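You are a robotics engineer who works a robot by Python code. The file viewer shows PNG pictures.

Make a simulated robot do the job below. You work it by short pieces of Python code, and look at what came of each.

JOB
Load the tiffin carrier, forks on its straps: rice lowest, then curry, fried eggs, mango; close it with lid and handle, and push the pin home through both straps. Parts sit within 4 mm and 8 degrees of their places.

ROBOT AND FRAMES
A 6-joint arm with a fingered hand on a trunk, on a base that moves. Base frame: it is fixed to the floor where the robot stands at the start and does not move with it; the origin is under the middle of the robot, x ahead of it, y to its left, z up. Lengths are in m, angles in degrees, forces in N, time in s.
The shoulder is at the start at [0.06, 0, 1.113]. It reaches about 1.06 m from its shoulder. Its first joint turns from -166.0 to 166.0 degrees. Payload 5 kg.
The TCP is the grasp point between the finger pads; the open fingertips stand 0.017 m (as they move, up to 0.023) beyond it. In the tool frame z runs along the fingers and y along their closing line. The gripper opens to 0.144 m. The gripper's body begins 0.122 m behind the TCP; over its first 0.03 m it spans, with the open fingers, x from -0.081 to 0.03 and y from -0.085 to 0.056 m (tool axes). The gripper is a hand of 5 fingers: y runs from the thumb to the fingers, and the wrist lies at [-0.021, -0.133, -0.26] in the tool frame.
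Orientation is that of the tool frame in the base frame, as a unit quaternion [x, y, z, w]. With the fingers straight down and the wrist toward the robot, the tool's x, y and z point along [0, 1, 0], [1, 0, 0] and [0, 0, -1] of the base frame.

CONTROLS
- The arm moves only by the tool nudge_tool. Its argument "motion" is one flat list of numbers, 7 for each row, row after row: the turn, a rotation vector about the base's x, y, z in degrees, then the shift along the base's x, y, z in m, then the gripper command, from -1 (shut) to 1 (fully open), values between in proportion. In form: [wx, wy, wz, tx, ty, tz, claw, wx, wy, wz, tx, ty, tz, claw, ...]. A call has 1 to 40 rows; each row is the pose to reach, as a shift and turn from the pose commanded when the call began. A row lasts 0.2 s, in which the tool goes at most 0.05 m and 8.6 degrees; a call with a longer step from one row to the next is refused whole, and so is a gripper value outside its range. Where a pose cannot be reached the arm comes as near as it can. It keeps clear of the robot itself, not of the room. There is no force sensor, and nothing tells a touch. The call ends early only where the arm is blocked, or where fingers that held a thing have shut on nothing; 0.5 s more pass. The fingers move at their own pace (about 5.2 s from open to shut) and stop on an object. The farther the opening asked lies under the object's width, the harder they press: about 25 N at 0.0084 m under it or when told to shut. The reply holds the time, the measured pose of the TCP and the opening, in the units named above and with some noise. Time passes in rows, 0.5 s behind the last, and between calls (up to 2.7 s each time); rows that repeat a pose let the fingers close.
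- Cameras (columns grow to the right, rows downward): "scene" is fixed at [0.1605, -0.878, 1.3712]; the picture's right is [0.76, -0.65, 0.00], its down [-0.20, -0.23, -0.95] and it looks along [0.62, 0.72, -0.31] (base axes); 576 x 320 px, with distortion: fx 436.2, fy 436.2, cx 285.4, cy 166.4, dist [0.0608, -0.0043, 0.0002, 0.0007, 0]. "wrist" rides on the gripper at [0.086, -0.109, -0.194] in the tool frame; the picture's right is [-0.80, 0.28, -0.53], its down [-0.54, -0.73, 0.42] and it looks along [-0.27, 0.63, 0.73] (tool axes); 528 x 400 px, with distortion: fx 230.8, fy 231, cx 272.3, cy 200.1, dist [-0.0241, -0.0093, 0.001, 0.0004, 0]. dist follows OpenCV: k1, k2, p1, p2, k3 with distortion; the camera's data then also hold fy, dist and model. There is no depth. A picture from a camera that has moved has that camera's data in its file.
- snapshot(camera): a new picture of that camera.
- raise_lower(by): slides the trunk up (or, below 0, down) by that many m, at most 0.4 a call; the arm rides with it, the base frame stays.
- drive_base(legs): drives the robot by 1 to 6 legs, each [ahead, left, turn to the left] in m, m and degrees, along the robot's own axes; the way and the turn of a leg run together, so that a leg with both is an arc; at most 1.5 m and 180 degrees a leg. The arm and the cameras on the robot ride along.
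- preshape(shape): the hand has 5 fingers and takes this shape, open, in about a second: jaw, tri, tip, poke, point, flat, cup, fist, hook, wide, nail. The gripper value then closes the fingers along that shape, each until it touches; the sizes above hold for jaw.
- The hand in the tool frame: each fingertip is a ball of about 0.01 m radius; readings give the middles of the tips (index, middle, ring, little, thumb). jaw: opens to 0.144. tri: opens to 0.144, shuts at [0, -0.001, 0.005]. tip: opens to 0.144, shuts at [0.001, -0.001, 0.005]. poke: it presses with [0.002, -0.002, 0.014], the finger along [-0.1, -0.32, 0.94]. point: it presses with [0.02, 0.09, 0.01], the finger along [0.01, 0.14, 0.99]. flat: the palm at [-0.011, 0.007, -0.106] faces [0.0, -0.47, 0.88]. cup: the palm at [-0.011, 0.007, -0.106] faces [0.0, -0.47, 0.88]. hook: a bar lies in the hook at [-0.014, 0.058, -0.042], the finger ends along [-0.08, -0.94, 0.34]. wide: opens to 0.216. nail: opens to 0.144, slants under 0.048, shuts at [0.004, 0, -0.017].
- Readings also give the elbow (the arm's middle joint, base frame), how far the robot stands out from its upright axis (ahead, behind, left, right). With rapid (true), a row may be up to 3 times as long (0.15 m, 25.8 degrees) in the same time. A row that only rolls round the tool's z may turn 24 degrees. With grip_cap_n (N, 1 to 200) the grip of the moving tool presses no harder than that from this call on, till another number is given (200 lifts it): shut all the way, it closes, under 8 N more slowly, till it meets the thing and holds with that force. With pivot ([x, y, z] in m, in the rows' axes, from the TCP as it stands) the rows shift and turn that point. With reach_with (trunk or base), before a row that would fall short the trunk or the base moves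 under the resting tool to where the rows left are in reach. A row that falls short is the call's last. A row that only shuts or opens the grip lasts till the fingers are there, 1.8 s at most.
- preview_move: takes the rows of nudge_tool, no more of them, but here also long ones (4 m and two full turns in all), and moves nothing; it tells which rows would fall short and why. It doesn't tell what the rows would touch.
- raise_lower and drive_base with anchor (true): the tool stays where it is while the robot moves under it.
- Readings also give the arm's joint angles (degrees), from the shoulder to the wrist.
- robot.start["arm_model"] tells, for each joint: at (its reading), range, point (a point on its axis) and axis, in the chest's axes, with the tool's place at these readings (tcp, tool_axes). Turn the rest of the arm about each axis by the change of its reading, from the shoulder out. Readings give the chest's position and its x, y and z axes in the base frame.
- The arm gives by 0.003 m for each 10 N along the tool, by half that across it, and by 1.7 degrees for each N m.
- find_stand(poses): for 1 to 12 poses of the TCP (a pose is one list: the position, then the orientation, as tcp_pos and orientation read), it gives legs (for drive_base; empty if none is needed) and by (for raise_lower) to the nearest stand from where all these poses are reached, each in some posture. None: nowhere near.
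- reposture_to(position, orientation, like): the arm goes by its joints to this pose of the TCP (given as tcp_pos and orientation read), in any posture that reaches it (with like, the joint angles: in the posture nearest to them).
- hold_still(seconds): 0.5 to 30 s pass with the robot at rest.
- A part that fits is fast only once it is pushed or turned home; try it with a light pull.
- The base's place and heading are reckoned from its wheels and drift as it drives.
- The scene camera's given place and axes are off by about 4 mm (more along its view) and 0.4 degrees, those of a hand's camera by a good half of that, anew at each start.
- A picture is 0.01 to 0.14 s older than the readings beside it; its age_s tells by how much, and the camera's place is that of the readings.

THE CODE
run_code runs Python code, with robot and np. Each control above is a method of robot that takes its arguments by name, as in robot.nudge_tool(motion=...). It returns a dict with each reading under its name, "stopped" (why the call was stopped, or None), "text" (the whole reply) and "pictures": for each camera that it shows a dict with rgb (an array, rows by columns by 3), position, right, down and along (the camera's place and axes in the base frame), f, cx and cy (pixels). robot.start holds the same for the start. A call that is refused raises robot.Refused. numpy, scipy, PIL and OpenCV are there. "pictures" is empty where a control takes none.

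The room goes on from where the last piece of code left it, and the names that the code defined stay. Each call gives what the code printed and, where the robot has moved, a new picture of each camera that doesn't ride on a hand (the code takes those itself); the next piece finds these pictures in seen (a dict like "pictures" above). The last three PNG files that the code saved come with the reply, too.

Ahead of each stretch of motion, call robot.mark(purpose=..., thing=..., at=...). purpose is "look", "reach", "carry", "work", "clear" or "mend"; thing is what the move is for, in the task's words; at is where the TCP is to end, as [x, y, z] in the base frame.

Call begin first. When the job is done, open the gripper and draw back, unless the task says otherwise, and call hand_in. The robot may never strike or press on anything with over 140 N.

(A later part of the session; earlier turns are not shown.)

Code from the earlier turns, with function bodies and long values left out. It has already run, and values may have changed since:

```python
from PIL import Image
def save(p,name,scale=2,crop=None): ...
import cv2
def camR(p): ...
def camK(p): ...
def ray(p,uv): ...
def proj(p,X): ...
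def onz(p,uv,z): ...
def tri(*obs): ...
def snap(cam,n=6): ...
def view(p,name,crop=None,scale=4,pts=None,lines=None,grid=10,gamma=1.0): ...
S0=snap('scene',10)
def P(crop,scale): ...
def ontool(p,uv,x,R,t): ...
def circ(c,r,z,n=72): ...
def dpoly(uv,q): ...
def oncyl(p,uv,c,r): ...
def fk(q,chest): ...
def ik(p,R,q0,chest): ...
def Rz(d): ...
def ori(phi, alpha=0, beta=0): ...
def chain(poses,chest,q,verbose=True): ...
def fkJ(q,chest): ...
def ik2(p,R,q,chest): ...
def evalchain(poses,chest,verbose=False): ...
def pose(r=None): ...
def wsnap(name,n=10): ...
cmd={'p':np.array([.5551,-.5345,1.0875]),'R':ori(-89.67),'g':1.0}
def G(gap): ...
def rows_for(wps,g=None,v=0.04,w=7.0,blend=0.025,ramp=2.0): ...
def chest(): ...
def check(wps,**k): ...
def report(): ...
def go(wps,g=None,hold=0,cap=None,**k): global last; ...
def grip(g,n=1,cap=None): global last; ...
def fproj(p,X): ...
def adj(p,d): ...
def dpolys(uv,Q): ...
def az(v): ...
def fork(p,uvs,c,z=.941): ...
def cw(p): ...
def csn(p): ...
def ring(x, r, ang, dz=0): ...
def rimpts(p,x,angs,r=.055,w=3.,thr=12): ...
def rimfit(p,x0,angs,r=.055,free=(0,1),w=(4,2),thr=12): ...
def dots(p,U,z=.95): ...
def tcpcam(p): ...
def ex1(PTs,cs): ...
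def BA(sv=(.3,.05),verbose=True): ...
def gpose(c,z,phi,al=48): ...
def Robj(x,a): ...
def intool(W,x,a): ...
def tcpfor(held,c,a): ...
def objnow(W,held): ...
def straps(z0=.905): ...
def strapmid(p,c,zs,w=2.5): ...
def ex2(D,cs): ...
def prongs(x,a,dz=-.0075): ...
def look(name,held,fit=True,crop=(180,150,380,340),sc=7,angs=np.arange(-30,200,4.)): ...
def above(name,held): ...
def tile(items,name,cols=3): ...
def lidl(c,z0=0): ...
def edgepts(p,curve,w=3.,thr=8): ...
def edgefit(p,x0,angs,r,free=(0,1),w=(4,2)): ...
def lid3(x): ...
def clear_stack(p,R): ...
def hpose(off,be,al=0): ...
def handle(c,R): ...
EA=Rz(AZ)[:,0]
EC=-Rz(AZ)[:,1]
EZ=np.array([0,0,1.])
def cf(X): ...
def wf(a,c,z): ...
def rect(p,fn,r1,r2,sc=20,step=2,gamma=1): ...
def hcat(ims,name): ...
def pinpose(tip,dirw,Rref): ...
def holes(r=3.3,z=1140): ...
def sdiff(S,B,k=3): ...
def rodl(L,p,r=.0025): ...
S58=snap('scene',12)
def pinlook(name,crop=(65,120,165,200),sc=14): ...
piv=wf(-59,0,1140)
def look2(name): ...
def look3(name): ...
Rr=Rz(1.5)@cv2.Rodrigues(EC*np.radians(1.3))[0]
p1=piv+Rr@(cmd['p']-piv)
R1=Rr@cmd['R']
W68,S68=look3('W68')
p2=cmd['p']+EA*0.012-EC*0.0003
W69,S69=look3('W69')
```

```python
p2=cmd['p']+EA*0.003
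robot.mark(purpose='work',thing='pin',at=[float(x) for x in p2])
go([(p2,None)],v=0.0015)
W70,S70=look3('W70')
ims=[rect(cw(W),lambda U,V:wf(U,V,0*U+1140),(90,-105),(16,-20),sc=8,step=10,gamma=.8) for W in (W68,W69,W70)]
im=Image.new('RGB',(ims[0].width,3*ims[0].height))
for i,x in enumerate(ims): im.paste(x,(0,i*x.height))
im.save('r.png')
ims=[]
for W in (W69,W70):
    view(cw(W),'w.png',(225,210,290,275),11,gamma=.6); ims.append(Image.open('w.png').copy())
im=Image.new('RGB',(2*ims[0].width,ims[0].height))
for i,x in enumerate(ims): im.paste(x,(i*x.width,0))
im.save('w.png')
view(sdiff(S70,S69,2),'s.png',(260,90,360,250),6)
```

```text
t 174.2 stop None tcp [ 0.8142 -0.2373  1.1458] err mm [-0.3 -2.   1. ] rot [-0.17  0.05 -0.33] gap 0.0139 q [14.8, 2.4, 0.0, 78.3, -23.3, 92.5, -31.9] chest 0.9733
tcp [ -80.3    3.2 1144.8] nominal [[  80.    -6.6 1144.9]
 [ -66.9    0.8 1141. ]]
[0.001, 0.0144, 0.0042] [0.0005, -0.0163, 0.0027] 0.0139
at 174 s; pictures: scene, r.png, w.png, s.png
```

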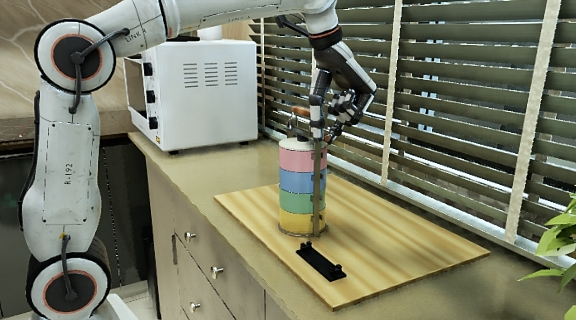

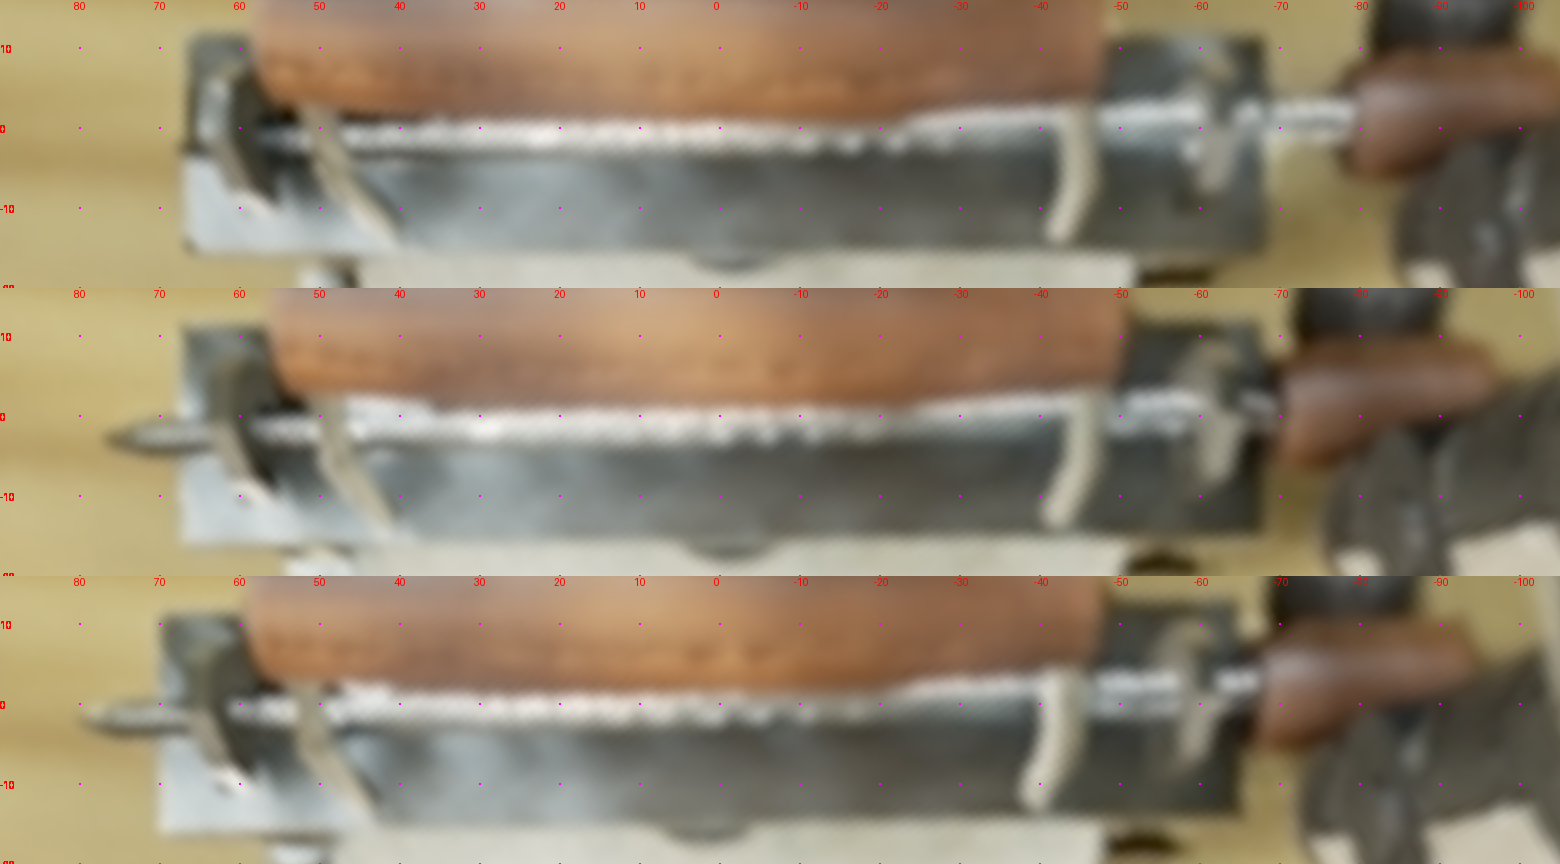

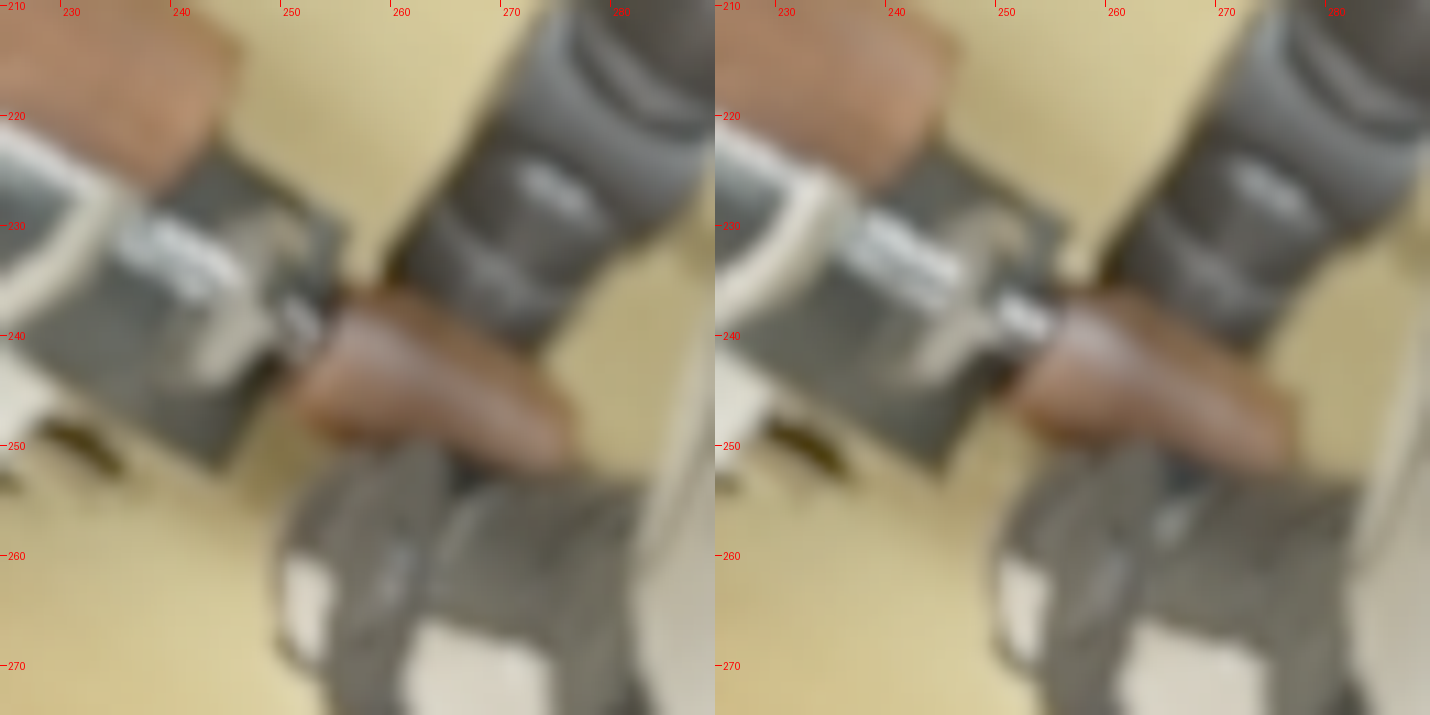

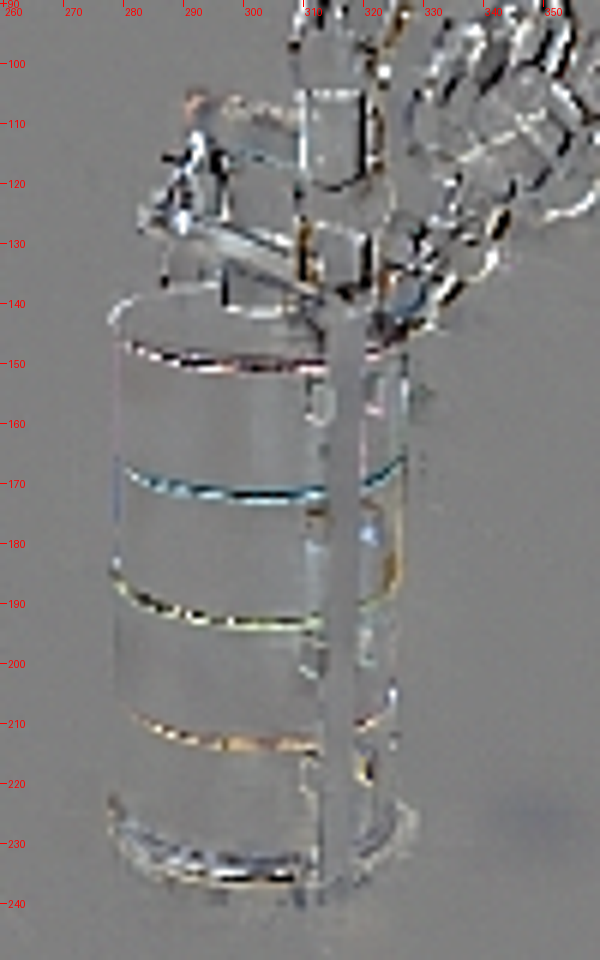

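```python
p2=cmd['p']-EA*0.0026
robot.mark(purpose='clear',thing='pin',at=[float(x) for x in p2])
go([(p2,None)],v=0.0013)
grip(G(0.04))
W71=wsnap('W71',12); S71=snap('scene',12)
ims=[rect(cw(W),lambda U,V:wf(U,V,0*U+1140),(90,-105),(26,-30),sc=8,step=10,gamma=.8) for W in (W69,W71)]
im=Image.new('RGB',(ims[0].width,2*ims[0].height))
for i,x in enumerate(ims): im.paste(x,(0,i*x.height))
im.save('r.png')
view(sdiff(S71,S69,2),'s.png',(260,90,360,250),6)
```

```text
t 175.4 stop None tcp [ 0.8135 -0.2402  1.1437] err mm [-0.5 -2.4 -1.1] rot [-0.08  0.12 -0.34] gap 0.0139 q [15.0, 2.4, 0.0, 78.3, -23.1, 92.5, -32.2] chest 0.9733
t 177.1 stop None tcp [ 0.8137 -0.2361  1.1449] err mm [-0.3  1.7  0.1] rot [ 0.15 -0.15 -0.29] gap 0.0436 q [14.9, 2.4, 0.0, 78.4, -22.9, 92.6, -32.3] chest 0.9733
[[0.0014, 0.0298, 0.0046], [-0.0118, -0.0046, -0.069], [-0.0356, -0.0101, -0.0792], [-0.0525, -0.0121, -0.0881], [-0.0002, -0.031, 0.0043]]
at 177 s; pictures: scene, r.png, s.png
```

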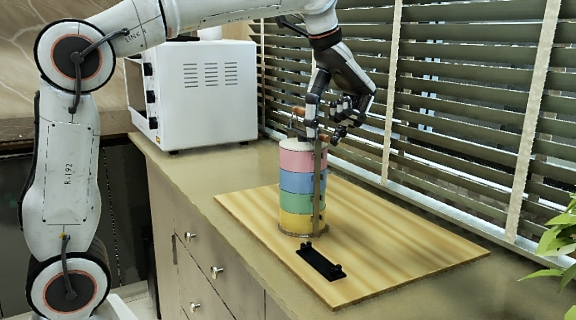

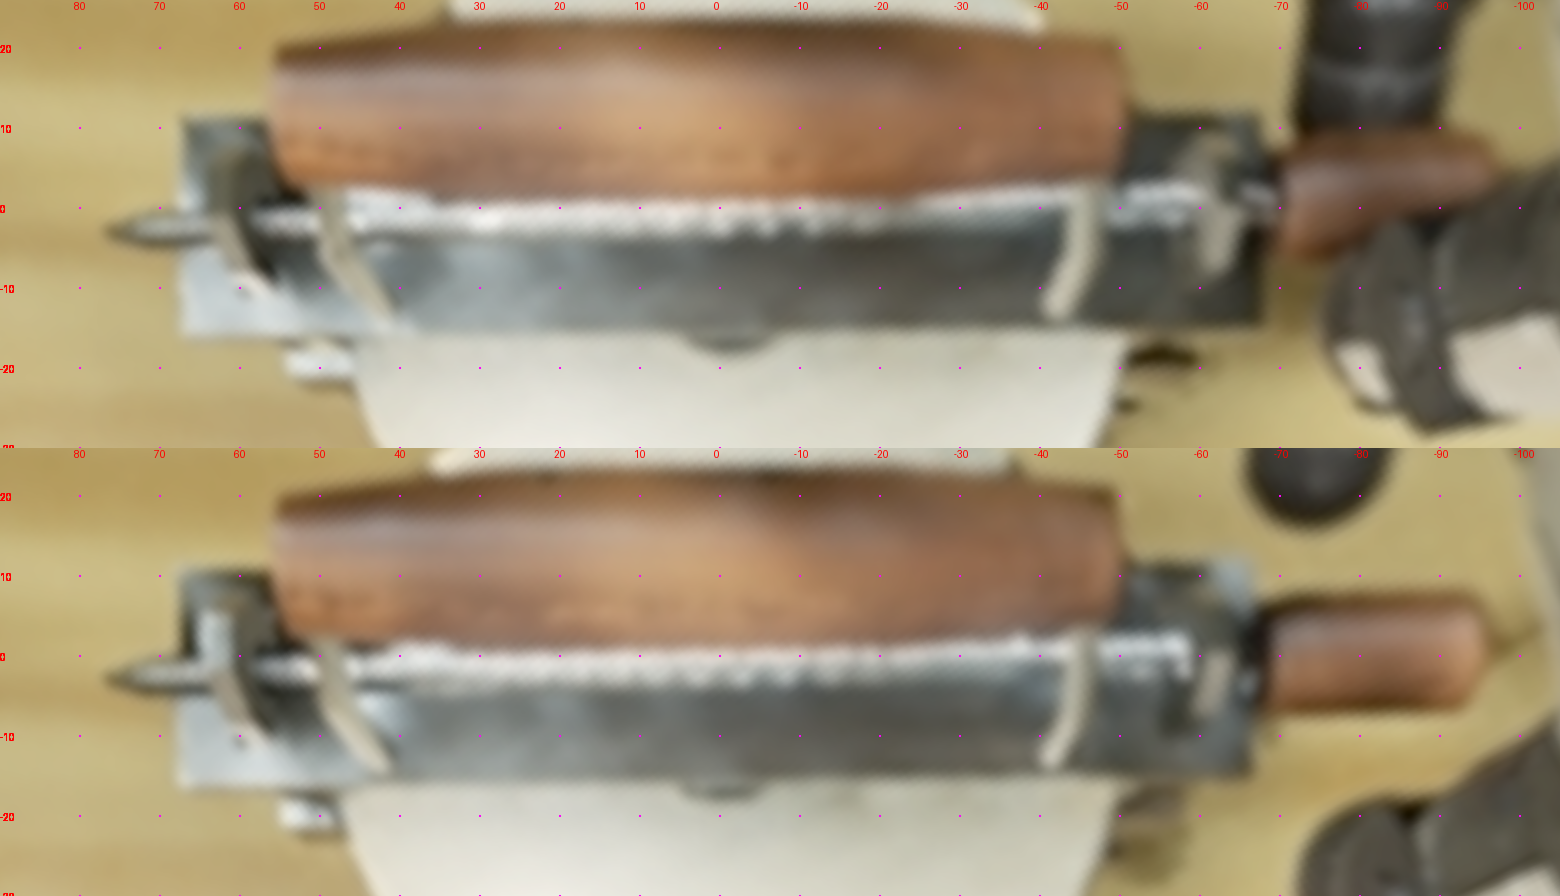

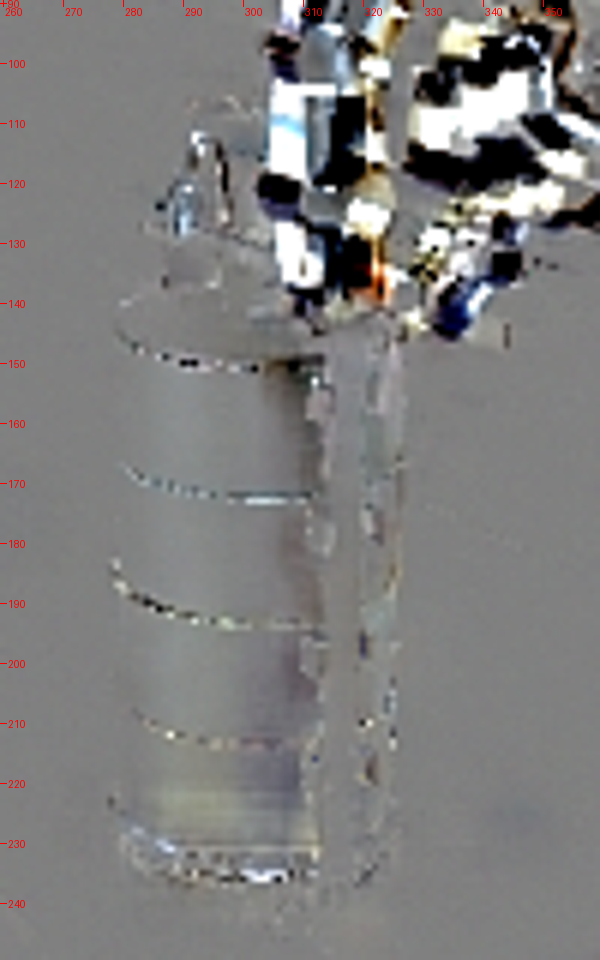

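```python
p1=cmd['p']-EA*0.05+EZ*0.02
p2=cmd['p']-EA*0.13-EC*0.12+EZ*0.07
print(p2)
check([(p1,None),(p2,None)])
robot.mark(purpose='clear',thing='pin',at=[float(x) for x in p2])
go([(p1,None),(p2,None)],g=1.0,v=0.016)
W72=wsnap('W72',12); S72=snap('scene',16)
view(cw(W72),'w.png',(0,0,528,400),2.5)
view(csn(S72),'s.png',(255,95,355,250),8)
ims=[rect(csn(S),lambda U,V:wf(U,0*U,V),(95,-110),(1165,1110),sc=7,step=10,gamma=.8) for S in (S58,S72)]
im=Image.new('RGB',(ims[0].width,2*ims[0].height))
for i,x in enumerate(ims): im.paste(x,(0,i*x.height))
im.save('r.png')
```

```text
[ 0.6712 -0.3423  1.2148]
rows 8 err,dq [0.1272 4.7265] j5,lim,arm,cam [93.2411 54.2216  0.2253  0.224 ] q [ 37.  -8.  79. -23. 110. -60.]
t 181.4 stop None tcp [ 0.6717 -0.3419  1.2143] err mm [ 0.5  0.4 -0.5] rot [ 0.16 -0.14 -0.22] gap 0.1341 q [36.9, -7.6, 0.0, 78.8, -23.2, 109.7, -59.8] chest 0.9733
at 185 s; pictures: scene, w.png, s.png, r.png
```

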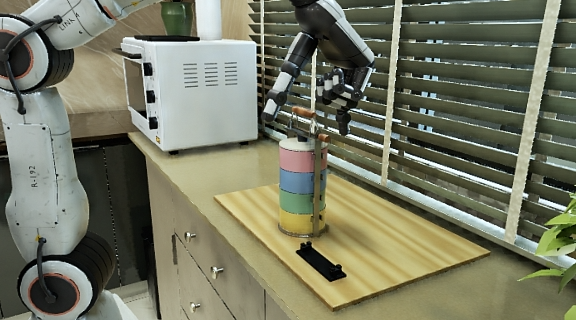

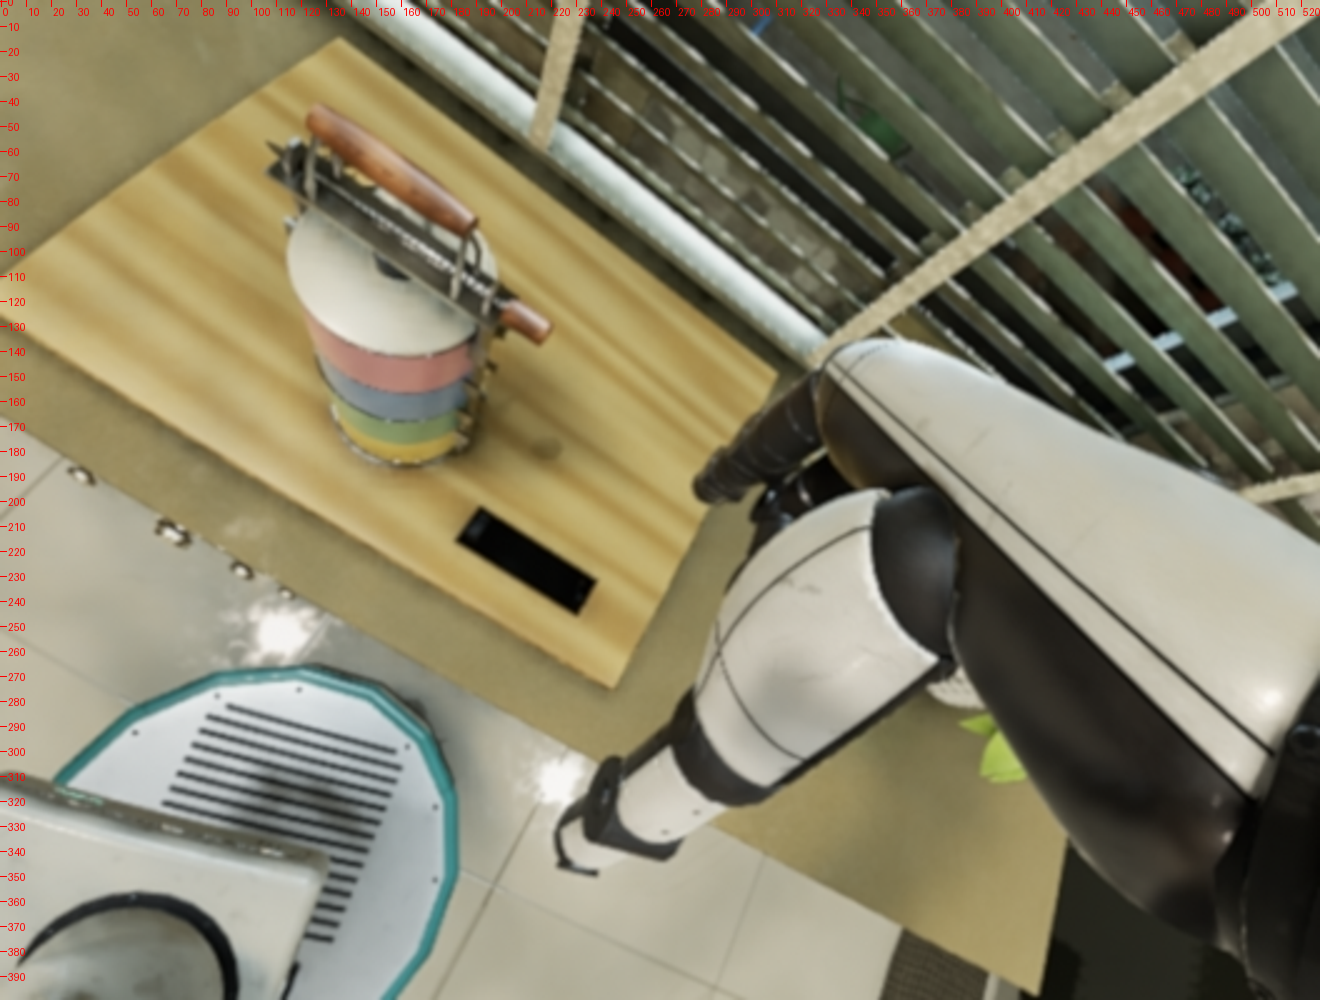

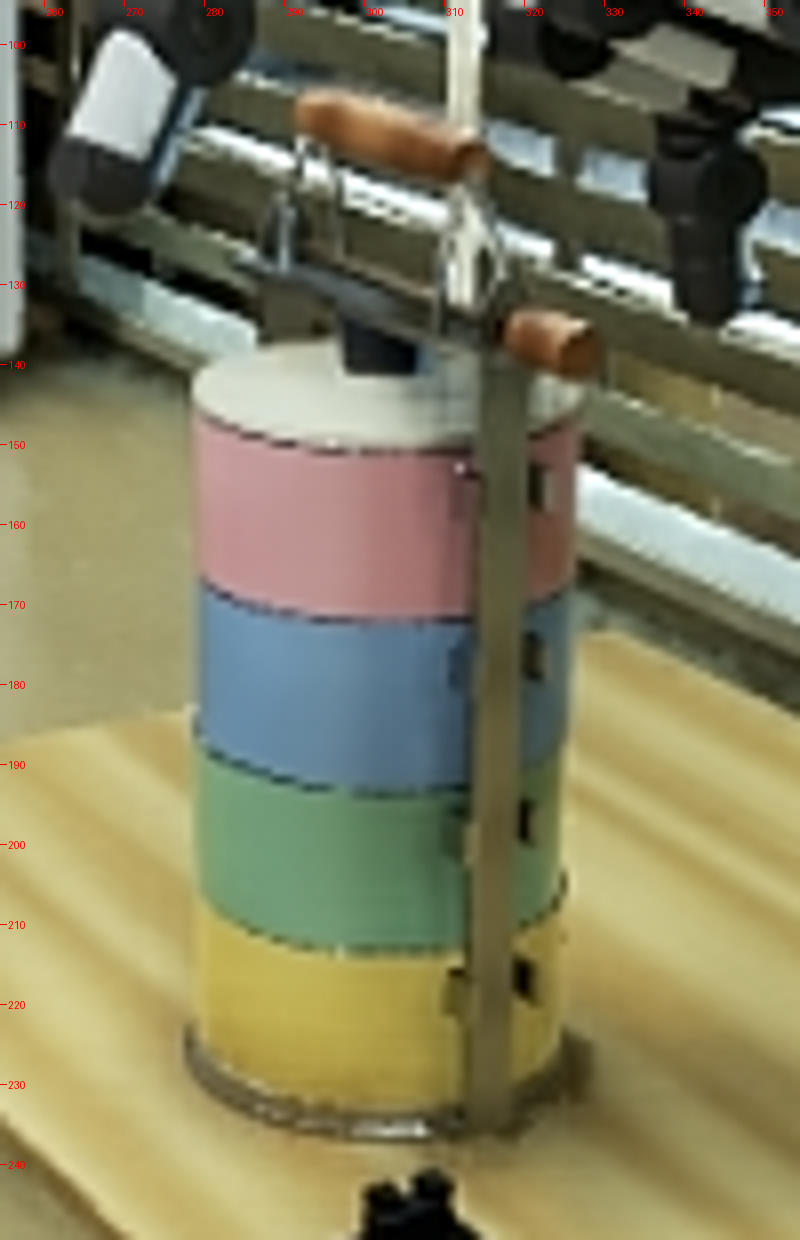

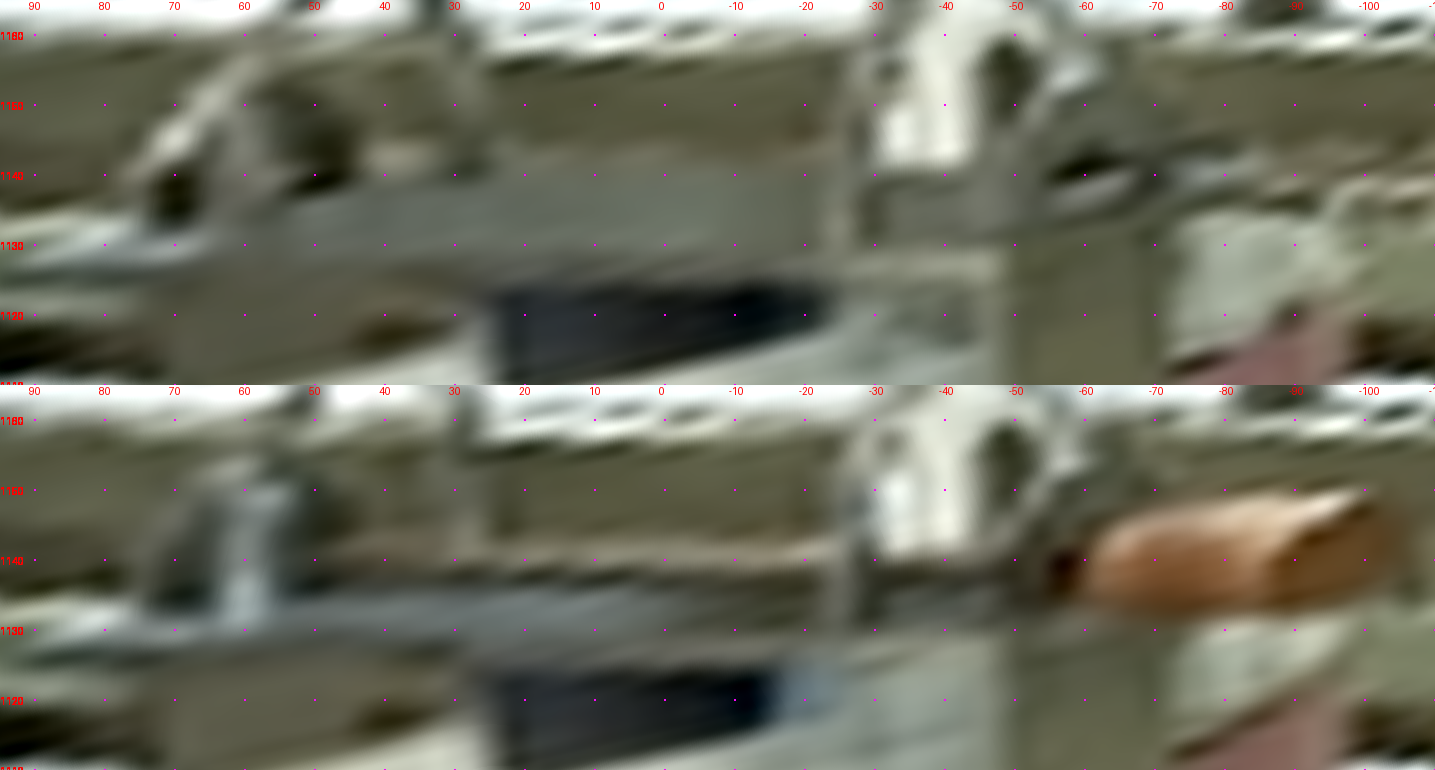

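```python
view(cw(W72),'w.png',(95,30,235,195),8,gamma=.75)
view(sdiff(S72,S0,1.5),'s.png',(0,0,576,320),2.4,grid=0)
im=rect(cw(W72),lambda U,V:wf(U,0*U,V),(95,-110),(1165,1100),sc=7,step=10,gamma=.65); im.save('r.png')
```

```text
at 185 s; pictures: w.png, s.png, r.png
```

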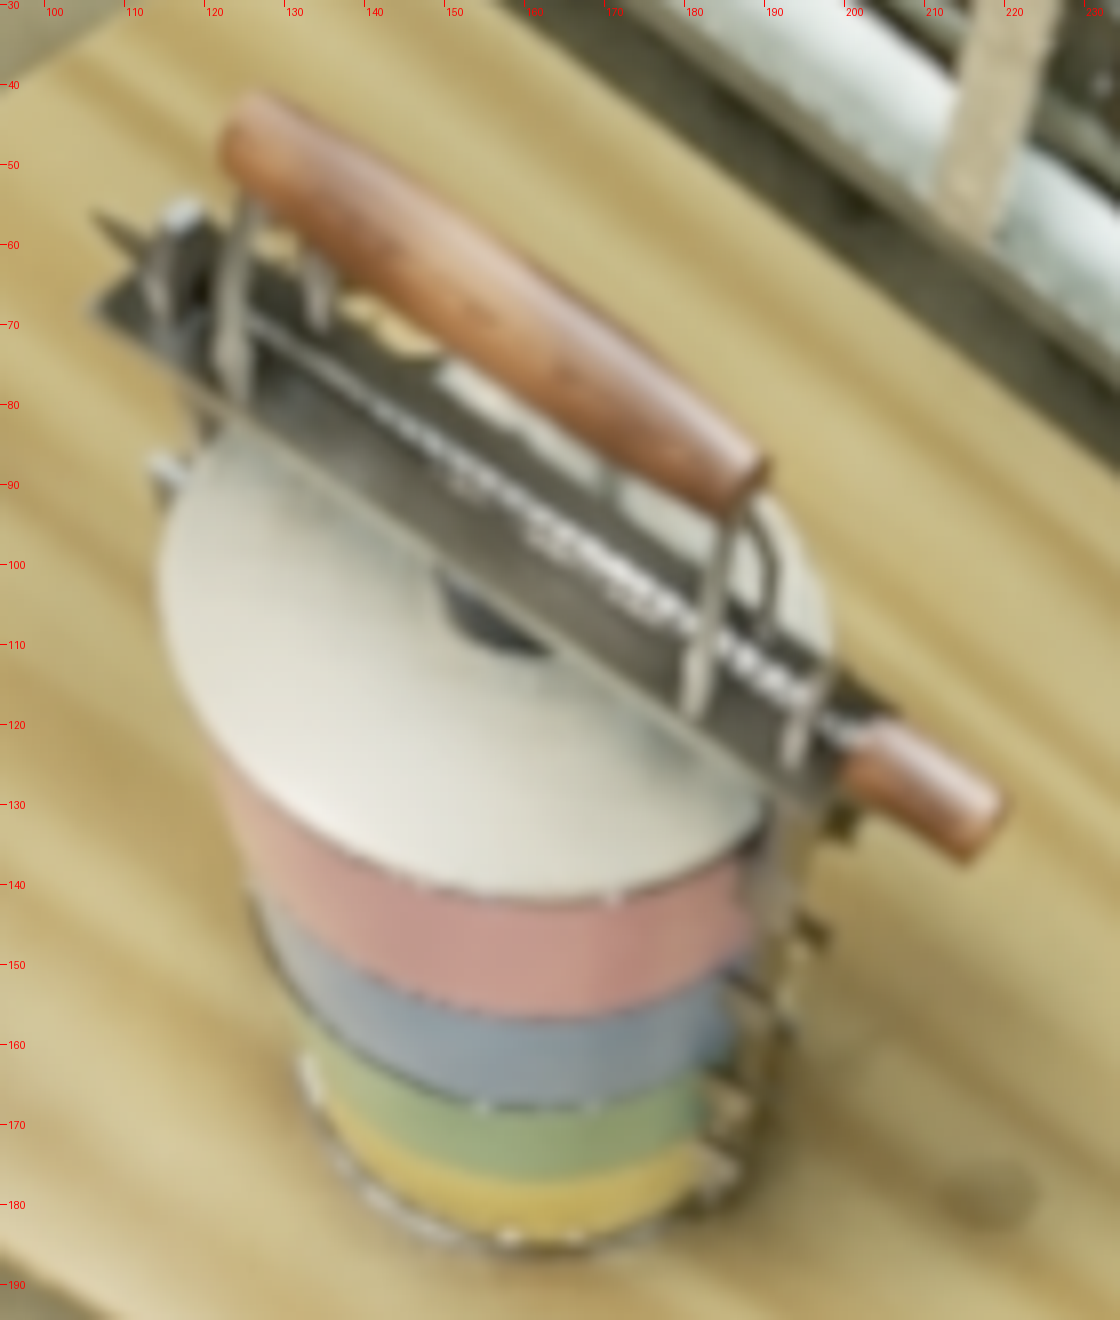

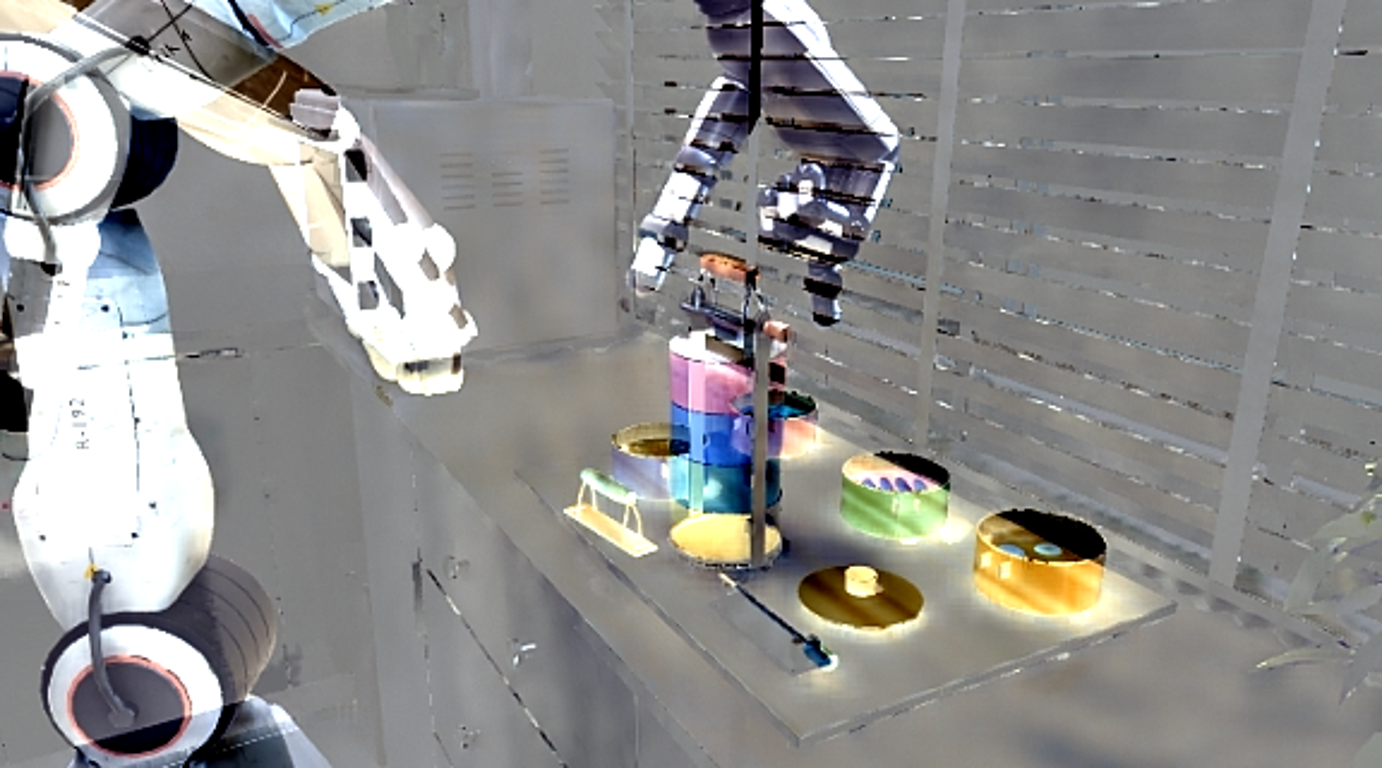

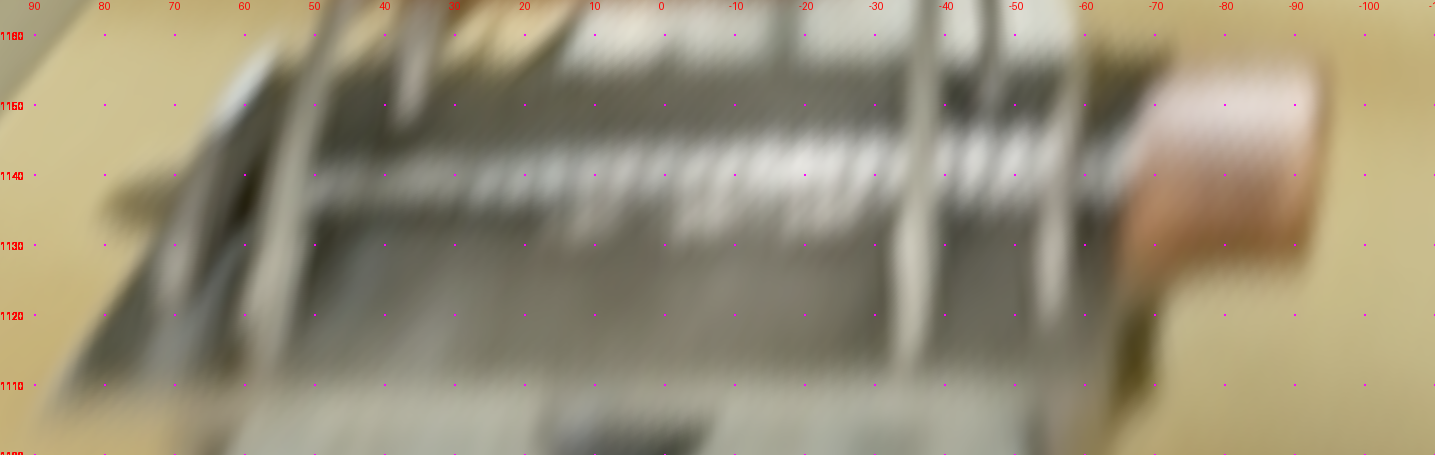

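Request:
hand_in()

```text
Handed in.
```

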